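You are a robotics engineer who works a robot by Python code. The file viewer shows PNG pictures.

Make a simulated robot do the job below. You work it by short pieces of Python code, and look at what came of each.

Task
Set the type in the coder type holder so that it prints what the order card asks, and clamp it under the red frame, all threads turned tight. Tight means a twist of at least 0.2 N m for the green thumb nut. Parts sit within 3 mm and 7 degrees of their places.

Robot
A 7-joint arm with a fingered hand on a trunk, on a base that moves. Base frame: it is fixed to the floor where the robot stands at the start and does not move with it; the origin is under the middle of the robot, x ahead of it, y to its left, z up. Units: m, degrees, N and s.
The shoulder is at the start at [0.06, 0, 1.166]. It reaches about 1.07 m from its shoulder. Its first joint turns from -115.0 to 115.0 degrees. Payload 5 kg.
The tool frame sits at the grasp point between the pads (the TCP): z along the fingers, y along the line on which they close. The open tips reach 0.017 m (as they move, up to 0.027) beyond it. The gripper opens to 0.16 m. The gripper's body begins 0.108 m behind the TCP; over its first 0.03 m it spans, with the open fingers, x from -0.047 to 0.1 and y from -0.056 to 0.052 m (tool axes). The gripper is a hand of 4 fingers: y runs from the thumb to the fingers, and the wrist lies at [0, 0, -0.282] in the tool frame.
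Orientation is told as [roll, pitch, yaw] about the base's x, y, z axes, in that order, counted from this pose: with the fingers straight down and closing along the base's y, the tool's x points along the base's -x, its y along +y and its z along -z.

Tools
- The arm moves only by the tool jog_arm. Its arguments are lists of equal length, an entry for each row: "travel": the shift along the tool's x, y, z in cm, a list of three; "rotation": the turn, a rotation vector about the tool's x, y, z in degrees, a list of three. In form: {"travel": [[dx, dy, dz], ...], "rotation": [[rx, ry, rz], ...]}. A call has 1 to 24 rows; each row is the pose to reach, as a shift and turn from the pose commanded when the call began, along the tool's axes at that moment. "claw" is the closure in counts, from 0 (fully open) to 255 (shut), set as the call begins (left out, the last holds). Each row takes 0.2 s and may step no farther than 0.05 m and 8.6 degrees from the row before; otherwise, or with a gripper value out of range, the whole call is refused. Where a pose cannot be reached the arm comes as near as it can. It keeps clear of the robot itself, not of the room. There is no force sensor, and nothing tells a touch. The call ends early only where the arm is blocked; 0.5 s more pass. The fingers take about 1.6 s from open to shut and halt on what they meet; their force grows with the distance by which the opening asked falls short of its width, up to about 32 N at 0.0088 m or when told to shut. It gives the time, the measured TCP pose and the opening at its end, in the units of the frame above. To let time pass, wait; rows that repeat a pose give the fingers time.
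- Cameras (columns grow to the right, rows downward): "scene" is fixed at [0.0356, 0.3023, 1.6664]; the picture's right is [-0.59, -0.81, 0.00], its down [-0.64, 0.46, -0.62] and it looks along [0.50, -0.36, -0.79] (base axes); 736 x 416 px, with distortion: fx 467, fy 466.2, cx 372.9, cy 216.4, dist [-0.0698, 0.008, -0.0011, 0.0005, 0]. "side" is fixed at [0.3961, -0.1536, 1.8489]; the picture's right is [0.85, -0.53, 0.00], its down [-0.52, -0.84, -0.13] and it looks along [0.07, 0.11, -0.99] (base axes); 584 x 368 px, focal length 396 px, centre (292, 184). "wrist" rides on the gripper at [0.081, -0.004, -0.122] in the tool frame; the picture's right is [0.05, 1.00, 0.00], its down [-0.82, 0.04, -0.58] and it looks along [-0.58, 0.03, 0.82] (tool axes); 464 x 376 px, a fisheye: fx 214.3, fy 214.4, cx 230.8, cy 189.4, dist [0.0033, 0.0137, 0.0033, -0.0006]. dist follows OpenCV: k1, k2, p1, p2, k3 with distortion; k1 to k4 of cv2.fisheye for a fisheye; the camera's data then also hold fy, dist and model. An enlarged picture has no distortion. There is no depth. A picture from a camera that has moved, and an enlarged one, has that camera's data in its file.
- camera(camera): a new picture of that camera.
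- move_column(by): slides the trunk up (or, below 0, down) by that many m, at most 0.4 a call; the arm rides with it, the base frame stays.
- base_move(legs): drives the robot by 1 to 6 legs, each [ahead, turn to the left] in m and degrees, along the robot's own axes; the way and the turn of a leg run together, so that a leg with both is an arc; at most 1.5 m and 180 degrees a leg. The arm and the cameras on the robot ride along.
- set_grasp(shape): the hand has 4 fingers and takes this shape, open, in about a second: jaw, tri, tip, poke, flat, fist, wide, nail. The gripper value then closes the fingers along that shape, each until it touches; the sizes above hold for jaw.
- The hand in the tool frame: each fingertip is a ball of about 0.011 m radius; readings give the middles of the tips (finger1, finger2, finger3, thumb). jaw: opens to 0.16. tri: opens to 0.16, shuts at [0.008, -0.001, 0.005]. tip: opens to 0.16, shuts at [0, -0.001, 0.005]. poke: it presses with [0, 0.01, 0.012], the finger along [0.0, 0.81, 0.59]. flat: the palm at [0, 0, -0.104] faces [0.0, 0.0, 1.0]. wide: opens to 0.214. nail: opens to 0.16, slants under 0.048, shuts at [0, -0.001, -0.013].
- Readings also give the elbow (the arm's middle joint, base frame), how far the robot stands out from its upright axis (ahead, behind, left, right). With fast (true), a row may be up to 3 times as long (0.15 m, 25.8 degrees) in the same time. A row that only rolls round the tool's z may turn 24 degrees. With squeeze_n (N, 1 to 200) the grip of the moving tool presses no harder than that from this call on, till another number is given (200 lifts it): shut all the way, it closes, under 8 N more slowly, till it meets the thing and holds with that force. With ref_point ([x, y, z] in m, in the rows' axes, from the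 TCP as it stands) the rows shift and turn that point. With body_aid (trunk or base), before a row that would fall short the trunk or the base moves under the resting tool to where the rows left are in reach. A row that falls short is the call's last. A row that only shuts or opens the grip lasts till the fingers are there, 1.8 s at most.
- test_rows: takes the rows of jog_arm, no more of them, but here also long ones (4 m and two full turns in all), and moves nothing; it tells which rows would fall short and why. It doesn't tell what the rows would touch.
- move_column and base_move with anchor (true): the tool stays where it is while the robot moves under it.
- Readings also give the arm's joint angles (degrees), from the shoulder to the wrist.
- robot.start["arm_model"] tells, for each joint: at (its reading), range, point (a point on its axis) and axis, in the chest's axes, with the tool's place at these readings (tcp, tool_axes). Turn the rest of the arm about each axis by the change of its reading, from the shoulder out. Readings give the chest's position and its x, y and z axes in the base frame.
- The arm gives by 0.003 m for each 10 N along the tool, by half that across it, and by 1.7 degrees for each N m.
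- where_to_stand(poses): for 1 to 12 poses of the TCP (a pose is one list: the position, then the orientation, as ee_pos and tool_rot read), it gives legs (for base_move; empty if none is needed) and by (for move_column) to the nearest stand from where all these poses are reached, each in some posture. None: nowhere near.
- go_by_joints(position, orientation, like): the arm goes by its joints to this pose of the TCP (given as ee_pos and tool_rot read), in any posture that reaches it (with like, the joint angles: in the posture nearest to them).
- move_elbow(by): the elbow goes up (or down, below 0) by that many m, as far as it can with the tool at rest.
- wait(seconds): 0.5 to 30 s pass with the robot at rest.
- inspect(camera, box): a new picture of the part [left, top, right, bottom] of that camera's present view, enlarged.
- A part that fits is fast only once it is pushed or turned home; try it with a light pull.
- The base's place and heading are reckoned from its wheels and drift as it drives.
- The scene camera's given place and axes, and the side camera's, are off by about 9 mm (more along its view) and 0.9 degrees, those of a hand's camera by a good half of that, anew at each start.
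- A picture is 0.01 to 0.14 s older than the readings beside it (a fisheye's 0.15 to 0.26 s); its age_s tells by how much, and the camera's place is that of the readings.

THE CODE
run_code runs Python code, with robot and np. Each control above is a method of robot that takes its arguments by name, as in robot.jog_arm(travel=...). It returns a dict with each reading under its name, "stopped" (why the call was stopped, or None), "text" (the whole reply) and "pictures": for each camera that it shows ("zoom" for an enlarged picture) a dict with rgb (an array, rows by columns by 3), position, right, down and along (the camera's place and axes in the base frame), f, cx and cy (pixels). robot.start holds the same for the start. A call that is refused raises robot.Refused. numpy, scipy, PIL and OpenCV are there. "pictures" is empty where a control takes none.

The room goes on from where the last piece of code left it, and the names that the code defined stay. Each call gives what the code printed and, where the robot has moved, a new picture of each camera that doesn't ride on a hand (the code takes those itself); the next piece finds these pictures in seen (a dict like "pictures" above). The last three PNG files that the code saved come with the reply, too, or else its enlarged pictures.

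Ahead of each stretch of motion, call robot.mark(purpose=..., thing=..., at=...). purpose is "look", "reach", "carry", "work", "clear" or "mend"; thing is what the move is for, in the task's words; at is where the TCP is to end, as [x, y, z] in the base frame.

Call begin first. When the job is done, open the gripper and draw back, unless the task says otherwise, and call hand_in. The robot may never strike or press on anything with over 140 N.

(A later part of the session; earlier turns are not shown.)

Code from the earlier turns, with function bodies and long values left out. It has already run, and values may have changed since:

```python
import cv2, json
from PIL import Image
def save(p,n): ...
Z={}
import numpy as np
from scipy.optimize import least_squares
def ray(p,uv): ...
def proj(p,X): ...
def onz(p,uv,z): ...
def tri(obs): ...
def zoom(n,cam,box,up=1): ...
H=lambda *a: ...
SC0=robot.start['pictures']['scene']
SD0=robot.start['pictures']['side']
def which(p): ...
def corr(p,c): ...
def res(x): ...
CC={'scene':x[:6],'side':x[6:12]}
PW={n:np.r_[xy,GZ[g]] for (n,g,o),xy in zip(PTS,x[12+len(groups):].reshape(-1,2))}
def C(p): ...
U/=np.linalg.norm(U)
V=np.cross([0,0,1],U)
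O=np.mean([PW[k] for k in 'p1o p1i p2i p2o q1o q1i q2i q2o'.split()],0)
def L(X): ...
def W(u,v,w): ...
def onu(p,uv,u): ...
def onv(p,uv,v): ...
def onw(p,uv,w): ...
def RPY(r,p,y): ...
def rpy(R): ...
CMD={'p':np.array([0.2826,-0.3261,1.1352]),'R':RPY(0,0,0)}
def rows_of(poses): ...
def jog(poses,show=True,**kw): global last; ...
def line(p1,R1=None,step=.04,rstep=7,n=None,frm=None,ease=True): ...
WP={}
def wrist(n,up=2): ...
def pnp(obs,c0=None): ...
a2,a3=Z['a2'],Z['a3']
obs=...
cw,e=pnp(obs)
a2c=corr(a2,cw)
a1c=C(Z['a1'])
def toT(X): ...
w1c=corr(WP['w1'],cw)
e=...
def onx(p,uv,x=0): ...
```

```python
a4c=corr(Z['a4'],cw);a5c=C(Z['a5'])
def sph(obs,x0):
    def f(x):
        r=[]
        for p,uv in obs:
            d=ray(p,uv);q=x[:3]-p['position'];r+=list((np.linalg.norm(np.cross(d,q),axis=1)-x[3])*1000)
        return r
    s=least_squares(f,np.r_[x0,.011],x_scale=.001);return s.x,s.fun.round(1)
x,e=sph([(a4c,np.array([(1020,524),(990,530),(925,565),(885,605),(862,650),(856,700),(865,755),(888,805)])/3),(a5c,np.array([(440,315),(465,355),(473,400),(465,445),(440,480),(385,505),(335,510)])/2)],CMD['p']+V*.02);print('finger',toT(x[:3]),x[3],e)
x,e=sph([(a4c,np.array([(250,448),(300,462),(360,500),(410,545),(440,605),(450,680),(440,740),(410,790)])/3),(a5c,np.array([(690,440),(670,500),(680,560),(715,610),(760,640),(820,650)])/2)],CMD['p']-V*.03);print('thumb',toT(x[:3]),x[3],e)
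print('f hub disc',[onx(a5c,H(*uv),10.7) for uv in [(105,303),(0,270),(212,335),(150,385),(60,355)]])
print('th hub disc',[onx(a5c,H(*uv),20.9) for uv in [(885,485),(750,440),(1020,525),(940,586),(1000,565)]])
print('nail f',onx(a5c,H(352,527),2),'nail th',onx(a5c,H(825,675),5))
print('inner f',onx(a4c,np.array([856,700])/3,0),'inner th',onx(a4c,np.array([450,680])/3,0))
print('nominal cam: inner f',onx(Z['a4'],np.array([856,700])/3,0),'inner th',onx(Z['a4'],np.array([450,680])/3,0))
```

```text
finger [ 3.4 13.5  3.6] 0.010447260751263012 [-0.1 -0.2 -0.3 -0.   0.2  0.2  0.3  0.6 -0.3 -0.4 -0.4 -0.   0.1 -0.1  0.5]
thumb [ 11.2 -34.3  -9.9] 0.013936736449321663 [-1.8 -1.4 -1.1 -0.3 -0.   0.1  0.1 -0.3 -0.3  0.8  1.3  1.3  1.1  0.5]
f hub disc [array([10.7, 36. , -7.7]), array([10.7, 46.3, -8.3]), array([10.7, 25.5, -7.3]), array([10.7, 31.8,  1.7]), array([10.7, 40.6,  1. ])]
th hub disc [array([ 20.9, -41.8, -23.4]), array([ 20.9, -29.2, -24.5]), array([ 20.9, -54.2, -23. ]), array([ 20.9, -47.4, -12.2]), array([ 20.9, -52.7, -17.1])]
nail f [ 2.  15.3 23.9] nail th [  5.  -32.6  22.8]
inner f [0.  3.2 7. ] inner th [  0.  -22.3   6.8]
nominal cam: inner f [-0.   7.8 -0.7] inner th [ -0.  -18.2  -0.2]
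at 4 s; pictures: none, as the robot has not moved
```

```python
from scipy.ndimage import map_coordinates, gaussian_filter
def chan(p,kind):
    key='_'+kind
    if key not in p:
        a=p['rgb'].astype(float)
        g={'gray':a.mean(2),'red':a[...,0]-.5*(a[...,1]+a[...,2]),'green':a[...,1]-.5*(a[...,0]+a[...,2]),'beige':a[...,0]*1.0}[kind]
        p[key]=gaussian_filter(g,.6)
    return p[key]
def find_edges(p,A,B,side,rad,kind='gray',n=6,minc=12,img=None,trim=.15):
    """A,B: (m,3) segment ends; side:(m,3) direction to the brighter side. returns list (seg,t,uv,normal,strength)"""
    g=chan(img if img is not None else p,kind);h,w=g.shape
    t=np.linspace(trim,1-trim,n);m=len(A)
    X=(A[:,None]+(B-A)[:,None]*t[None,:,None]).reshape(-1,3);D=np.repeat(B-A,n,0);S=np.repeat(side,n,0)
    front=(X-p['position'])@p['along']>.02
    q=proj(p,X);tg=proj(p,X+D*.01)-q;tg/=np.linalg.norm(tg,axis=1,keepdims=True)+1e-12
    N=np.stack([-tg[:,1],tg[:,0]],1);N*=np.sign(((proj(p,X+S*1e-4)-q)*N).sum(1))[:,None]
    s=np.arange(-rad-1,rad+1.01,.25)
    ok=front&(q[:,0]>rad+3)&(q[:,0]<w-rad-3)&(q[:,1]>rad+3)&(q[:,1]<h-rad-3)
    out=[]
    for i in np.where(ok)[0]:
        pr=0
        for k in(-1.5,0,1.5):
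            c=q[i]+tg[i]*k+s[:,None]*N[i]-.5;pr=pr+map_coordinates(g,[c[:,1],c[:,0]],order=1)/3
        d=pr[8:]-pr[:-8];sd=s[4:-4];j=int(np.argmax(d))
        if d[j]<minc or j==0 or j==len(d)-1: continue
        lo=j
        while lo>0 and d[lo-1]>.6*d[j]: lo-=1
        hi=j
        while hi<len(d)-1 and d[hi+1]>.6*d[j]: hi+=1
        ww=d[lo:hi+1]-.6*d[j];o=(sd[lo:hi+1]*ww).sum()/ww.sum()
        out.append((i//n,t[i%n],*(q[i]+o*N[i]),*N[i],d[j]))
    return np.array(out).reshape(-1,7)
def eres(p,A,B,E):
    if not len(E): return np.zeros(0)
    i=E[:,0].astype(int);X=A[i]+(B[i]-A[i])*E[:,1:2]
    return ((proj(p,X)-E[:,2:4])*E[:,4:6]).sum(1)
def Wv(a): a=np.array(a,float);return O+(a[...,:1]*U+a[...,1:2]*V+a[...,2:]*np.array([0,0,1.]))/1000
def Dv(a): a=np.array(a,float);return (a[...,:1]*U+a[...,1:2]*V+a[...,2:]*np.array([0,0,1.]))
def rect(cu,cv,w,du,dv,yaw=0,out=True):
    c,s=np.cos(np.radians(yaw)),np.sin(np.radians(yaw));a=np.array([c,s,0]);b=np.array([-s,c,0]);m=np.array([cu,cv,w])
    P=np.array([m+a*du/2*i+b*dv/2*j for i,j in[(-1,-1),(-1,1),(1,1),(1,-1)]]);S=np.array([-a,b,a,-b])*(1 if out else -1)
    return P,np.roll(P,-1,0),S   # edges: -u, +v, +u, -v
HP=dict(pitch=21.85,pu=19.4,pv=29.5,cv=27.75)
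def holder_segs(hp=None,skip=()):
    hp=hp or HP;R=[rect((4-k)*hp['pitch'],s*hp['cv'],0,hp['pu'],hp['pv']) for s in(1,-1) for k in range(9) if (s,k) not in skip]
    return Wv(np.concatenate([r[0] for r in R])),Wv(np.concatenate([r[1] for r in R])),Dv(np.concatenate([r[2] for r in R]))
def draw(p,segs,name,up=2,E=None,col=(0,255,0)):
    im=cv2.resize(p['rgb'],None,fx=up,fy=up,interpolation=cv2.INTER_CUBIC)
    for A,B in segs:
        for a,b in zip(A,B):
            X=a+(b-a)*np.linspace(0,1,5)[:,None]
            if ((X-p['position'])@p['along']).min()<.01: continue
            q=np.clip(proj(p,X)*up-.5,-1e4,1e4);cv2.polylines(im,[np.round(q*16).astype(np.int32)],False,col,1,cv2.LINE_AA,4)
    if E is not None:
        for e in E: cv2.circle(im,(int(e[2]*up),int(e[3]*up)),1,(255,0,0),-1)
    if name: Image.fromarray(im).save(name+'.png')
    return im
NAMES=['122345','67AABB','BCEFHJ','MPRTY_']
TP={(r,c):np.array([194.4+33.85*c,135-53.67*r,0.]) for r in range(4) for c in range(6)}
TP[3,5]=np.array([372.4,-25.7,-6.]);TP[1,5]=np.array([372.5,82,8.])
TD=dict(du=17.6,dv=19.8,w=21.4)
def type_segs(tp,td,keys=None):
    R=[rect(tp[k][0],tp[k][1],td['w'],td['du'],td['dv'],tp[k][2],out=False) for k in (keys or tp)]
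    return Wv(np.concatenate([r[0] for r in R])),Wv(np.concatenate([r[1] for r in R])),Dv(np.concatenate([r[2] for r in R]))
draw(C(Z['t2']),[type_segs(TP,TD)[:2]],'d1');draw(C(Z['h1']),[holder_segs()[:2]],'d2');draw(C(Z['s3']),[type_segs(TP,TD)[:2]],'d3');
```

```text
at 4 s; pictures: d1.png, d2.png, d3.png
```

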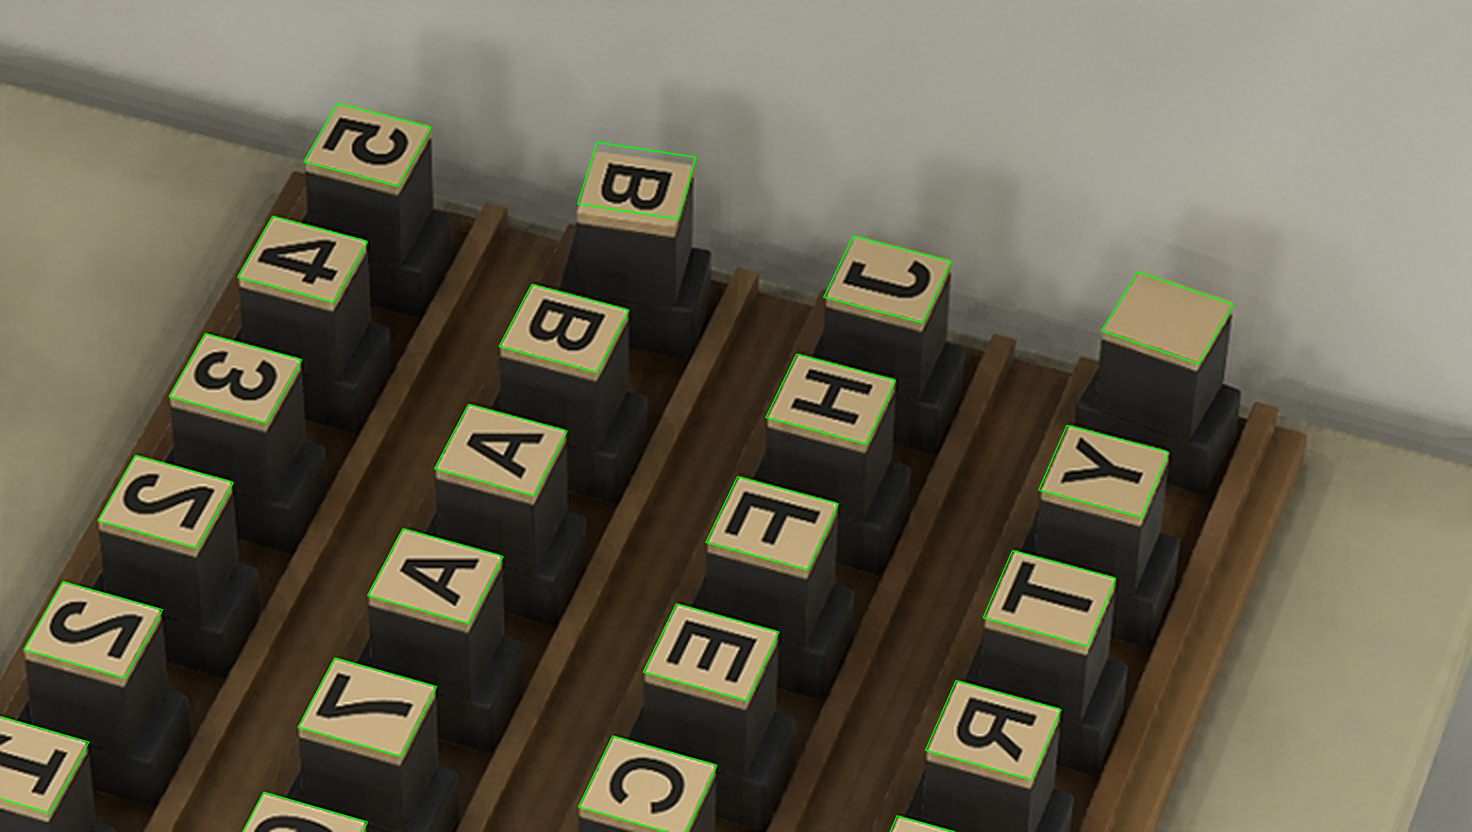

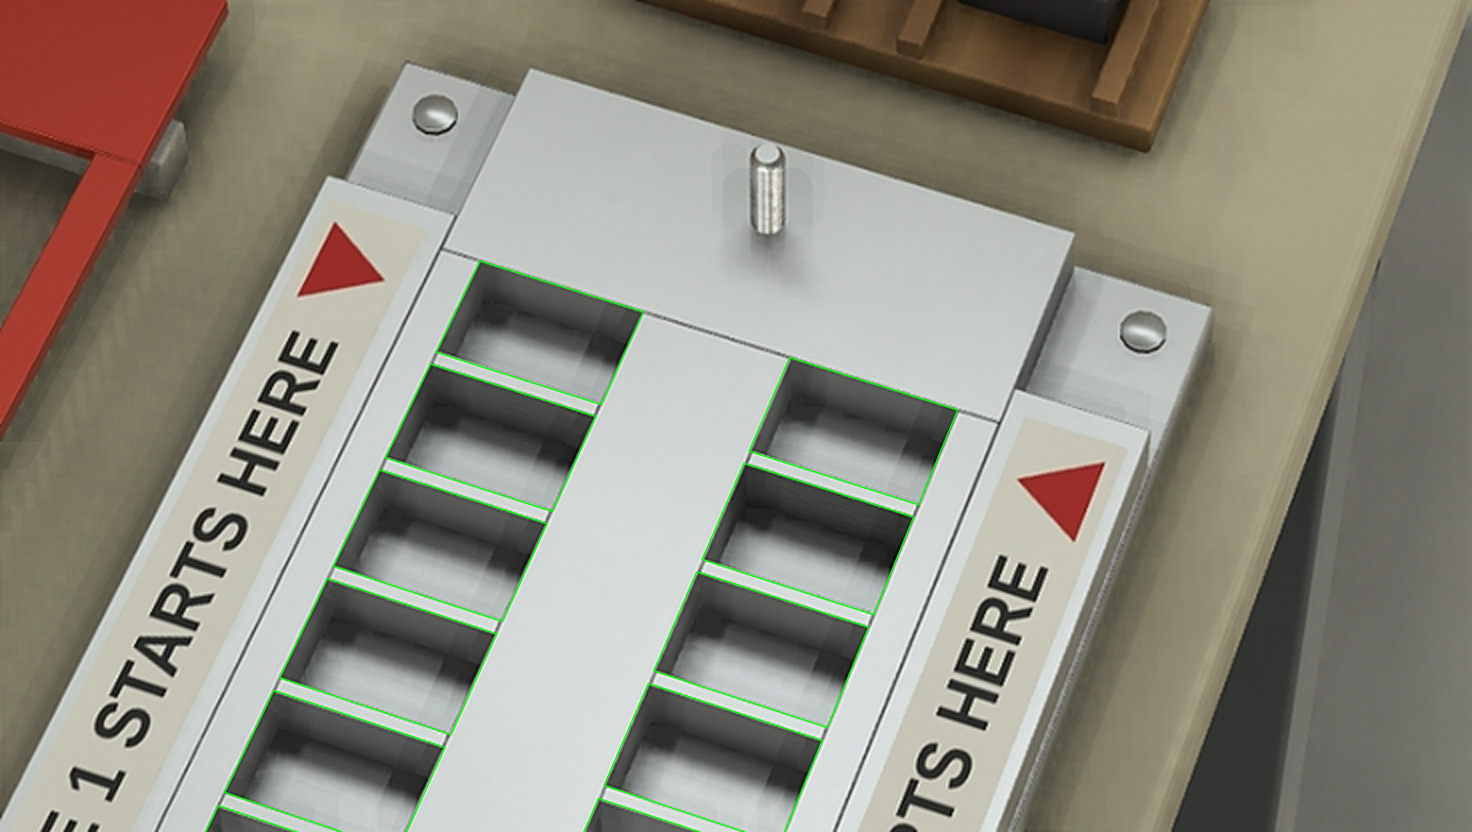

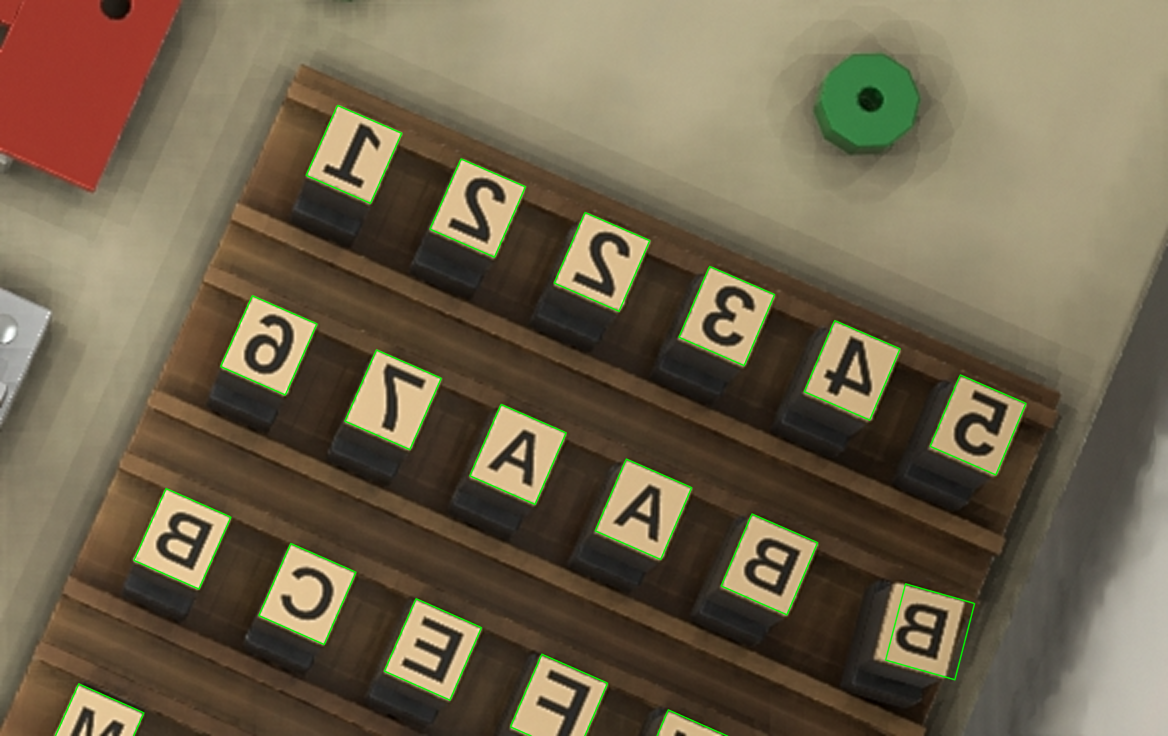

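```python
TD['cap']=1.6;TP[1,5][0]=370
def tsegs(tp,td,keys,cam):
    A,B,S=type_segs(tp,td,keys);fac=((cam-A)*(-S)).sum(1)>0
    A=A.copy();B=B.copy();A[fac,2]-=td['cap']/1000;B[fac,2]-=td['cap']/1000
    return A,B,S
zoom('a6','wrist',[160,0,300,100],0 or 1);zoom('a7','wrist',[170,95,290,175],1);zoom('a8','wrist',[260,110,360,210],1)
CAMS={'scene':CC['scene'].copy(),'side':CC['side'].copy(),'w1':cw.copy()}
USE=[('h1','scene','h'),('h2','scene','h'),('hold_sc','scene','h'),('t1','scene','t'),('t2','scene','t'),('n1','scene','t'),('s1','side','h'),('s2','side','h'),('s3','side','t'),('s4','side','t'),('a6','w1','h'),('a7','w1','t'),('a8','w1','t'),('a4','w1','t')]
VIS={'a4':[(3,0),(2,0),(2,1),(2,3),(2,4),(3,4),(2,5)],'a7':[(3,0),(2,0),(2,1)],'a8':[(1,0),(0,0),(0,1),(1,1)]}
KEYS=list(TP)
def unpack(x):
    cams={k:x[6*i:6*i+6] for i,k in enumerate(CAMS)};i=6*len(CAMS)
    hp=dict(zip(HP,x[i:i+4]*1000));td=dict(zip(TD,x[i+4:i+8]*1000));tp={k:x[i+8+3*j:i+11+3*j]*1000 for j,k in enumerate(KEYS)}
    return cams,hp,td,tp
def segs_for(n,c,kind,cams,hp,td,tp):
    p=corr(Z[n],cams[c]);return p,(holder_segs(hp) if kind=='h' else tsegs(tp,td,VIS.get(n,KEYS),p['position']))
xx=np.r_[np.concatenate(list(CAMS.values())),np.array(list(HP.values()))/1000,np.array(list(TD.values()))/1000,np.concatenate([TP[k] for k in KEYS])/1000]
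for rad in(3,2):
    cams,hp,td,tp=unpack(xx);ED=[]
    for n,c,kind in USE:
        p,(A,B,S)=segs_for(n,c,kind,cams,hp,td,tp);ED.append(find_edges(p,A,B,S,rad,'gray' if kind=='h' else 'beige',n=4,img=Z[n],minc=15))
    def f(x):
        cams,hp,td,tp=unpack(x);r=[x[:3]/.006,x[3:6]/.009,x[6:9]/.006,x[9:12]/.009,[(hp['pitch']-21.85)*1000]]
        for (n,c,kind),E in zip(USE,ED):
            p,(A,B,S)=segs_for(n,c,kind,cams,hp,td,tp);r.append(eres(p,A,B,E)/.4)
        return np.concatenate(r)
    s=least_squares(f,xx,loss='cauchy',x_scale=.001,max_nfev=15);xx=s.x
cams,hp,td,tp=unpack(xx);print(cams,hp,td)
for r_ in range(4): print([tp[r_,c].round(1).tolist() for c in range(6)])
for (n,c,kind),E in zip(USE,ED):
    p,(A,B,S)=segs_for(n,c,kind,cams,hp,td,tp);e=eres(p,A,B,E);print(n,len(e),np.median(e).round(2),np.median(abs(e)).round(2))
print(L(corr(Z['a4'],cams['w1'])['position']))
```

```text
{'scene': array([-0.0039, -0.0052, -0.0009,  0.0034,  0.0003, -0.0003]), 'side': array([ 0.0032, -0.0013, -0.0068,  0.0099,  0.005 , -0.0025]), 'w1': array([-0.0025, -0.0033, -0.0106, -0.0037,  0.0114,  0.0137])} {'pitch': np.float64(21.85000360182632), 'pu': np.float64(19.04161370310886), 'pv': np.float64(29.07418324004821), 'cv': np.float64(27.789245810259537)} {'du': np.float64(17.51640374410172), 'dv': np.float64(19.33539651289925), 'w': np.float64(21.546163220830255), 'cap': np.float64(2.651156667926189)}
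[[193.7, 135.0, 0.0], [227.4, 135.0, -0.0], [261.2, 135.0, 0.1], [294.9, 135.0, 0.0], [328.6, 134.9, -0.0], [362.3, 134.9, -0.1]]
[[193.7, 81.5, 0.0], [227.4, 81.5, -0.0], [261.2, 81.4, 0.1], [294.9, 81.4, 0.0], [328.6, 81.4, 0.1], [368.5, 81.7, 8.4]]
[[193.7, 27.9, 0.0], [227.4, 27.9, -0.0], [261.2, 27.9, 0.0], [294.9, 27.8, 0.0], [328.6, 27.8, -0.1], [362.3, 27.8, -0.1]]
[[193.7, -25.8, 0.1], [227.4, -25.7, 0.1], [261.2, -25.8, -0.0], [294.9, -25.8, -0.1], [328.6, -25.8, 0.1], [371.3, -25.2, -5.8]]
h1 142 -0.52 0.52
h2 92 -0.35 0.35
hold_sc 288 -0.15 0.15
t1 253 -0.01 0.06
t2 314 -0.04 0.11
n1 175 -0.01 0.11
s1 184 0.23 0.23
s2 189 0.24 0.24
s3 259 0.0 0.07
s4 235 0.04 0.1
a6 84 0.08 0.11
a7 48 -0.0 0.08
a8 64 0.06 0.09
a4 109 0.07 0.12
[114.0028   7.5206 240.4819]
at 4 s; pictures: a6.png, a7.png, a8.png
```

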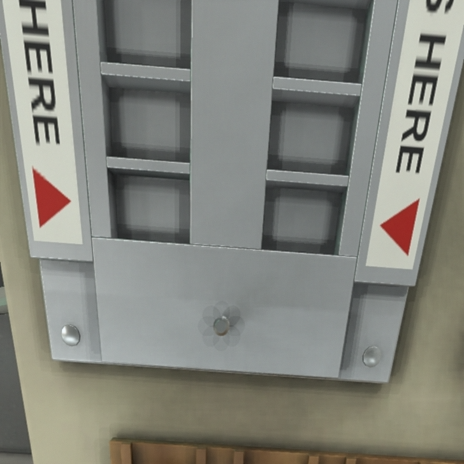

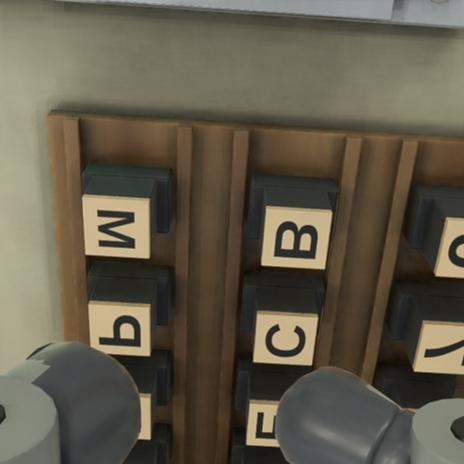

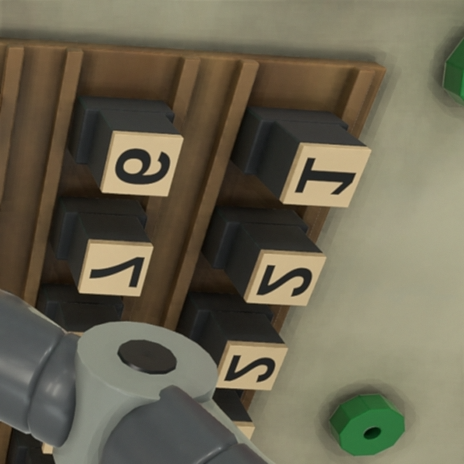

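```python
k=22/21.85*1.0005
for c,p0 in(('scene',SC0),('side',SD0),('w1',Z['a4'])):
    cams[c]=cams[c].copy();cams[c][:3]=O+(p0['position']+cams[c][:3]-O)*k-p0['position']
HP={a:b*k for a,b in hp.items()};TD={a:b*k for a,b in td.items()};TP={a:b*np.array([k,k,1]) for a,b in tp.items()}
CC={'scene':cams['scene'],'side':cams['side']};cw=cams['w1'];print(CC,cw,HP,TD)
a1c,a2c,a4c,a5c,w1c=C(Z['a1']),corr(Z['a2'],cw),corr(Z['a4'],cw),C(Z['a5']),corr(WP['w1'],cw)
print('cam in cmd tool frame',toT(a4c['position']))
for n,a,b in [('f dist hub',(a5c,H(105,303)),(a2c,H(699,434))),('f mid hub',(a1c,H(513,268)),(a2c,H(905,607))),('th dist hub',(a5c,H(885,485)),(a2c,H(214,419))),('th mid hub',(a5c,H(1148,305)),(w1c,H(183,441))),('f1 dist',(a1c,H(169,394)),(w1c,H(826,331))),('f1 mid',(a1c,H(302,303)),(w1c,H(843,394)))]:
    X,e=tri([a,b]);print(n,toT(X),e)
x,e=sph([(a4c,np.array([(1020,524),(990,530),(925,565),(885,605),(862,650),(856,700),(865,755),(888,805)])/3),(a5c,np.array([(440,315),(465,355),(473,400),(465,445),(440,480),(385,505),(335,510)])/2)],CMD['p']+V*.02);print('finger',toT(x[:3]),x[3],e)
# start pose: nails seen by both fixed cameras
ps,Rs=np.array([0.2826,-0.3261,1.1352]),RPY(0,0,0)
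for n,a,b in [('nail3',(511,688),(522,88)),('nail2',(569,732),(385,175)),('nail1',(627,776),(246,266)),('hub3 dist',(574,637),(0,0))][:3]:
    X,e=tri([(C(Z['hand_sc']),H(*a)),(C(Z['hand_sd']),H(*b))]);print(n,(Rs.T@(X-ps)*1000).round(1),e)
```

```text
{'scene': array([-0.0066, -0.0037,  0.0049,  0.0034,  0.0003, -0.0003]), 'side': array([ 0.0032, -0.003 ,  0.0002,  0.0099,  0.005 , -0.0025])} [-0.0019 -0.004  -0.0089 -0.0037  0.0114  0.0137] {'pitch': np.float64(22.01100362836609), 'pu': np.float64(19.181920330394924), 'pv': np.float64(29.288414063922247), 'cv': np.float64(27.994008674124604)} {'du': np.float64(17.64547198221615), 'dv': np.float64(19.477867855625874), 'w': np.float64(21.704924423510054), 'cap': np.float64(2.6706915065319605)}
cam in cmd tool frame [  79.2   -7.4 -112.3]
f dist hub [ 12.   35.3 -10.9] [0.0, 0.0]
f mid hub [ 12.   52.7 -48.2] [0.3, 0.3]
th dist hub [ 19.8 -42.1 -24.7] [0.7, 0.7]
th mid hub [ 20.2 -64.3 -56.3] [0.6, 0.6]
f1 dist [ 40.5 103.4 -25.1] [2.0, 2.0]
f1 mid [ 41.5  76.8 -58.1] [1.0, 1.0]
finger [ 3.2 13.7  2.5] 0.010554464666036 [ 0.  -0.  -0.2 -0.   0.1  0.   0.1  0.2 -0.1 -0.2 -0.1  0.1  0.1 -0.3  0.2]
nail3 [-25.9  99.2   8.2] [0.1, 0.1]
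nail2 [ 4.6 99.1  8.6] [0.3, 0.3]
nail1 [34.7 99.1  8.1] [0.2, 0.2]
at 4 s; pictures: none, as the robot has not moved
```

```python
def zoom_at(n,cam,X,half,c=None,up=0,half_v=None):
    p={'scene':C(SC0),'side':C(SD0)}.get(cam) if cam!='wrist' else c
    q=proj(p,X)[0];hv=half_v or half;h,w=p['rgb'].shape[:2]
    b=[max(0,q[0]-half),max(0,q[1]-hv),min(w,q[0]+half),min(h,q[1]+hv)]
    r=robot.inspect(camera=cam,box=[int(round(x)) for x in b]);Z[n]=r['pictures']['zoom']
    if up: Image.fromarray(cv2.resize(Z[n]['rgb'],None,fx=up,fy=up,interpolation=cv2.INTER_CUBIC)).save(n+'.png')
    return Z[n]
def frT(a): return CMD['p']+np.array(a,float)@CMD['R'].T/1000
def circ(c,r,ax,n=16,out=True):
    ax=ax/np.linalg.norm(ax);a=np.cross(ax,[.3,.2,.9]);a/=np.linalg.norm(a);b=np.cross(ax,a)
    t=np.arange(n)*2*np.pi/n;D=np.cos(t)[:,None]*a+np.sin(t)[:,None]*b;T=np.cross(ax,D);P=c+r*D
    return P-T*r*.05,P+T*r*.05,D*(1 if out else -1)
ims=[]
HUB={}
for n,t0,r0 in[('fd',[12,35.3,-10.9],4.3),('td',[19.8,-42.1,-24.7],5.3),('tm',[20.2,-64.3,-56.3],9.3),('f1d',[40.5,103.4,-25.1],4.3),('f1m',[41.5,76.8,-58.1],5)]:
    X=frT(t0);ps_=[(C(zoom_at('q1'+n,'scene',X,30,half_v=17)),Z['q1'+n]),(corr(zoom_at('q2'+n,'wrist',X,34,w1c),cw),Z['q2'+n])]
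    x=np.r_[X,r0/1000]
    for rad in(14,6,3):
        Es=[find_edges(p,*circ(x[:3],x[3],CMD['R'][:,0],24),rad,n=1,img=i,trim=.5,minc=8) for p,i in ps_]
        s=least_squares(lambda x:np.concatenate([eres(p,*circ(x[:3],x[3],CMD['R'][:,0],24)[:2],E) for (p,i),E in zip(ps_,Es)]),x,loss='soft_l1',x_scale=.001);x=s.x
    print(n,toT(x[:3]),(x[3]*1000).round(2),np.median(abs(s.fun)).round(2),[len(E) for E in Es]);HUB[n]=x
    ims.append(np.vstack([cv2.resize(draw(p,[circ(x[:3],x[3],CMD['R'][:,0],24)[:2]],None,1),None,fx=300/p['rgb'].shape[1],fy=300/p['rgb'].shape[1],interpolation=cv2.INTER_AREA) for p,i in ps_]))
Image.fromarray(np.hstack(ims)).save('d1.png')
zoom('a9','wrist',[235,150,335,230],2);
```

```text
fd [ 11.6  35.4 -10.2] 4.58 0.72 [23, 23]
td [ 19.2 -42.2 -24.9] 5.11 0.77 [3, 23]
tm [ 20.3 -64.4 -56.7] 8.76 0.96 [11, 16]
f1d [ 42.3 102.4 -29.6] 4.49 0.35 [24, 5]
f1m [ 42.6  75.5 -58.6] 5.23 0.95 [6, 23]
at 4 s; pictures: d1.png, a9.png
```

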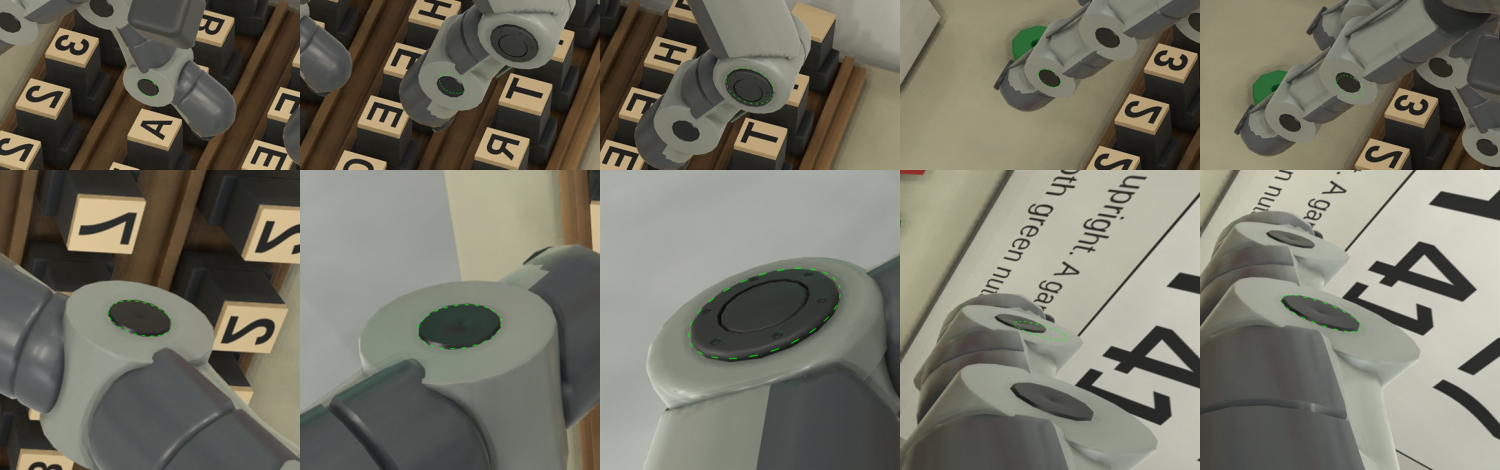

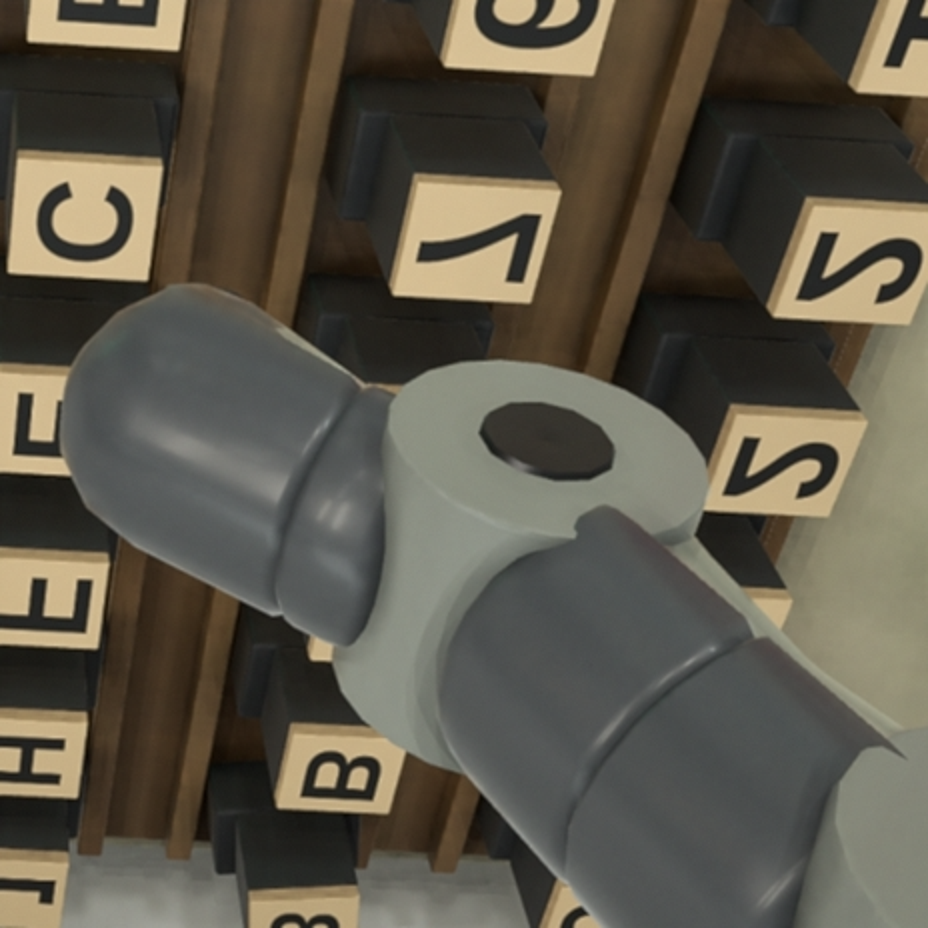

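```python
a9=corr(Z['a9'],cw)
def fitcirc(p,uvs,c=None,r=None,x=None):
    def f(q):
        xx_=q[0] if x is None else x;cc=c if c is not None else q[1:3];rr=r or q[3]
        P=np.array([onx_(p,uv,xx_) for uv in uvs]);return np.linalg.norm(P[:,1:]-cc,axis=1)-rr
    s=least_squares(f,[-10,35,-10,10]);return s.x.round(1),s.fun.round(1)
def onx_(p,uv,x=0):
    d=ray(p,uv)[0];n=CMD['R'][:,0];t=(CMD['p']+n*x/1000-p['position'])@n/(d@n);return CMD['R'].T@(p['position']+t*d-CMD['p'])*1000
near=[H(*a) for a in[(385,425),(420,372),(505,360),(620,385),(690,440),(708,485),(450,510),(530,535)]]
q,e=fitcirc(a9,near,x=10.9);print(q,e)
print(fitcirc(a9,[H(*a) for a in[(333,665),(345,705),(390,742),(440,765)]],c=q[1:3],r=q[3]))
for x_ in(-2,0,2):
    ob=[(a9,np.array([(185,283),(160,285),(110,315),(75,355),(60,410),(68,470),(88,510)])/2)]
    s=least_squares(lambda q:(np.linalg.norm(np.cross(ray(*ob[0]),frT([x_,q[0],q[1]])-a9['position']),axis=1)*1000-q[2]),[14,5,10]);print('finger',x_,s.x.round(1),s.fun.round(1))
    ob=(a4c,np.array([(300,462),(360,500),(410,545),(440,605),(450,680),(440,740),(410,790)])/3)
    s=least_squares(lambda q:(np.linalg.norm(np.cross(ray(*ob),frT([x_,q[0],q[1]])-a9['position']),axis=1)*1000-q[2]),[-30,5,10]);print('thumb',x_,s.x.round(1),s.fun.round(1))
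zoom('a10','wrist',[100,150,215,260],2)
zoom('wl1','wrist',[10,90,170,160],2);zoom('wl2','scene',[400,250,560,380],2);
```

```text
[-10.   35.3  -9.7  11.1] [-0.3 -0.1 -0.   0.4 -0.2 -0.2  0.5 -0.1]
(array([-10.2,  35. , -10. ,  10. ]), array([-0.3,  0.3,  0. , -0.1]))
finger -2 [15.2 10.1 11.6] [-0.1  0.1 -0.1  0.1 -0.  -0.1  0.1]
thumb -2 [-36.    8.6  13.7] [ 0.1 -0.2  0.   0.   0.   0.1 -0.1]
finger 0 [14.7  7.1 11.3] [-0.1  0.1 -0.1  0.1 -0.  -0.1  0.1]
thumb 0 [-35.3   5.6  13.3] [ 0.1 -0.2  0.   0.   0.   0.1 -0.1]
finger 2 [14.1  4.1 11. ] [-0.1  0.1 -0.1  0.1 -0.  -0.1  0.1]
thumb 2 [-34.6   2.6  13. ] [ 0.1 -0.2  0.   0.   0.   0.1 -0.1]
at 4 s; pictures: a10.png, wl1.png, wl2.png
```

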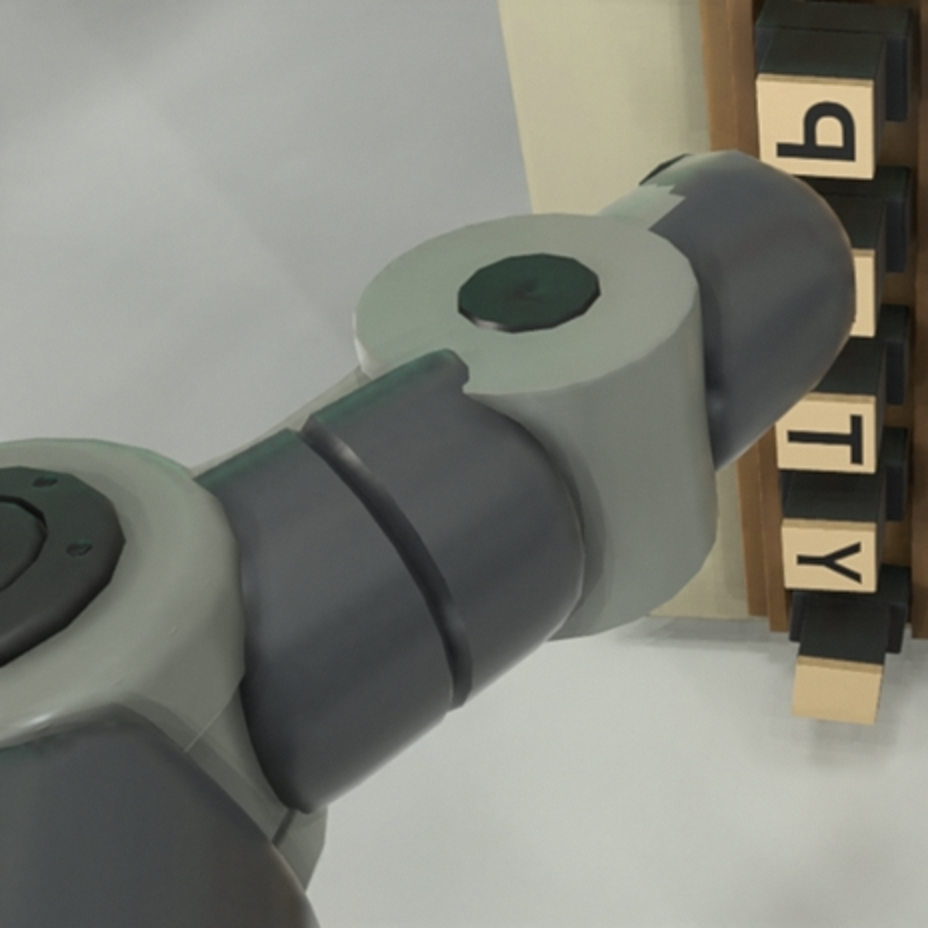

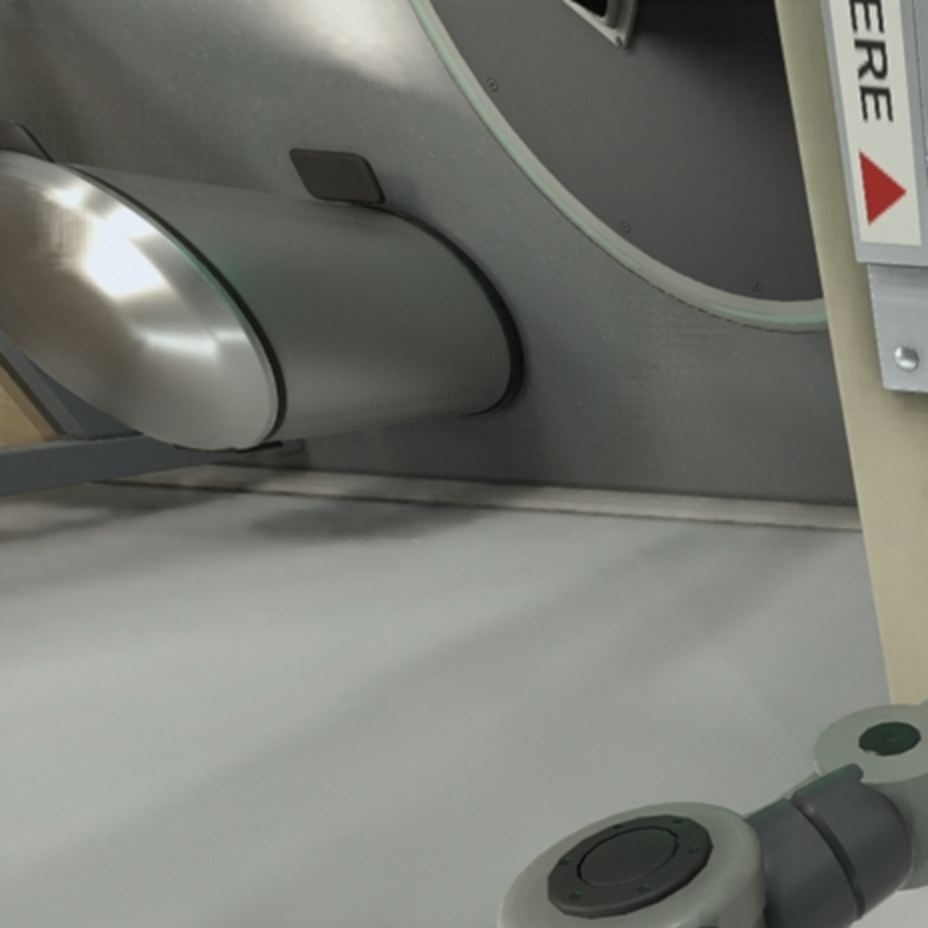

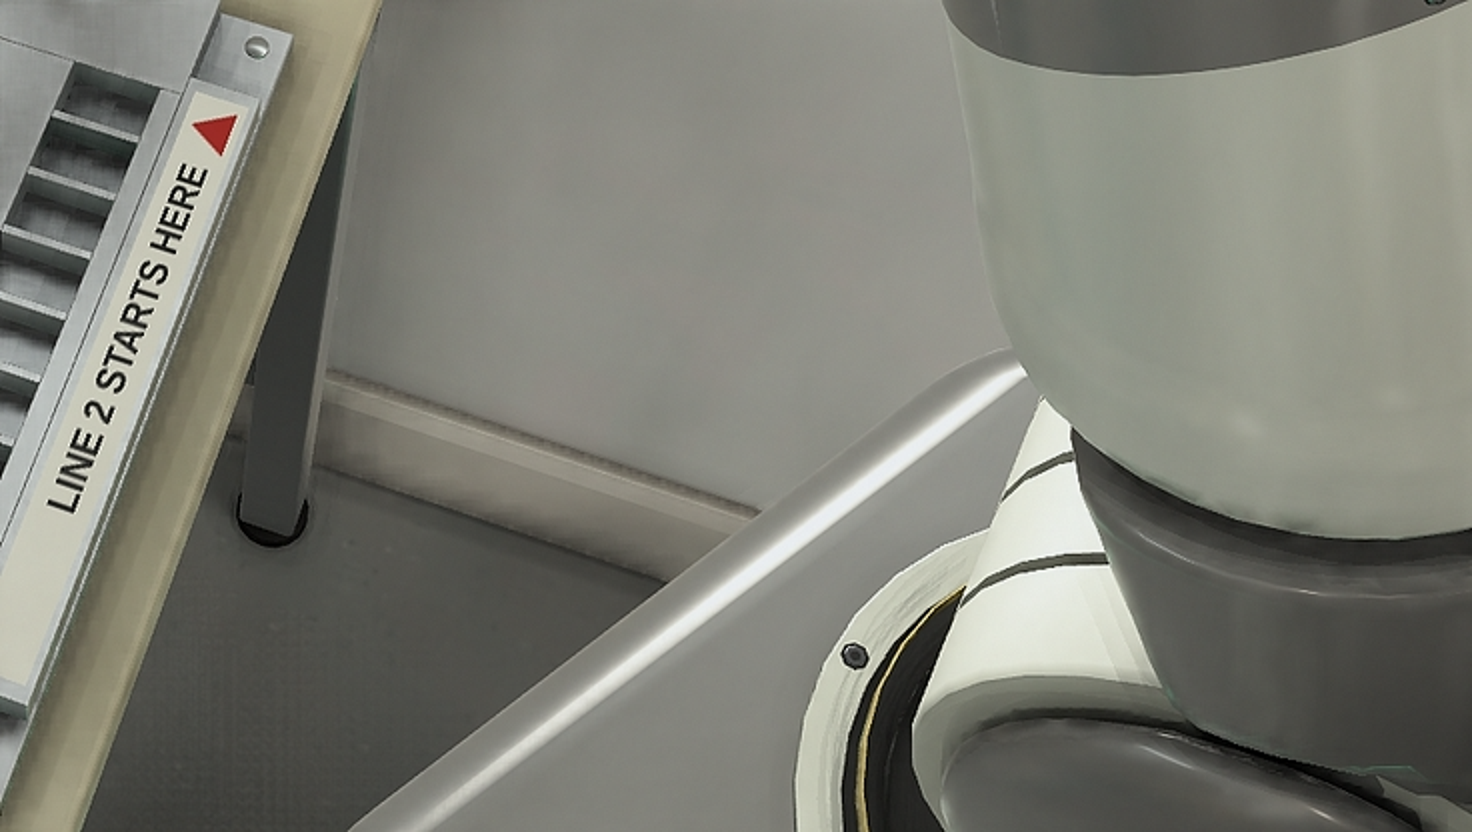

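```python
a,b=corr(Z['wl1'],cw),C(Z['wl2'])
for u in(405,415,425,435): print(u,'wrist top',onu(a,H(500,510),u),onu(a,H(860,530),u),'scene top',onu(b,H(330,372),u),onu(b,H(760,512),u),'| bottom',onu(a,H(860,505),u),onu(b,H(320,467),u))
for aa,bb in[((733,210),(993,650)),((757,203),(1020,718)),((706,285),(915,697))]:
    X,e=tri([(C(Z['hand_sc']),H(*aa)),(C(Z['hand_sd']),H(*bb))]);print((Rs.T@(X-ps)*1000).round(1),e)
zoom('d1','scene',[320,10,470,140],2);zoom('d2','side',[380,0,584,368],2);zoom('d3','scene',[380,0,736,200],2);
```

```text
405 wrist top [ 405.  -911.2 -730.6] [ 405.  -376.7 -746.7] scene top [ 405.   -60.8 -757.9] [ 405.  -314.1 -755.6] | bottom [ 405.  -426.3 -893.1] [ 405.   -63.7 -883.9]
415 wrist top [ 415.  -942.8 -764.2] [ 415.  -390.  -780.8] scene top [ 415.   -59.2 -777.6] [ 415.  -315.7 -775.3] | bottom [ 415.  -441.3 -932.3] [ 415.   -62.2 -905.3]
425 wrist top [ 425.  -974.5 -797.7] [ 425.  -403.2 -814.9] scene top [ 425.   -57.6 -797.4] [ 425.  -317.4 -795. ] | bottom [ 425.  -456.2 -971.4] [ 425.   -60.6 -926.7]
435 wrist top [  435.  -1006.2  -831.2] [ 435.  -416.5 -849. ] scene top [ 435.   -56.  -817.1] [ 435.  -319.  -814.7] | bottom [  435.   -471.2 -1010.5] [ 435.  -59. -948.]
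[ -60.6   13.2 -160.9] [3.0, 3.0]
[ -58.4    3.2 -161.1] [3.6, 3.6]
[ -51.4   11.4 -134.1] [5.2, 5.2]
at 4 s; pictures: d1.png, d2.png, d3.png
```

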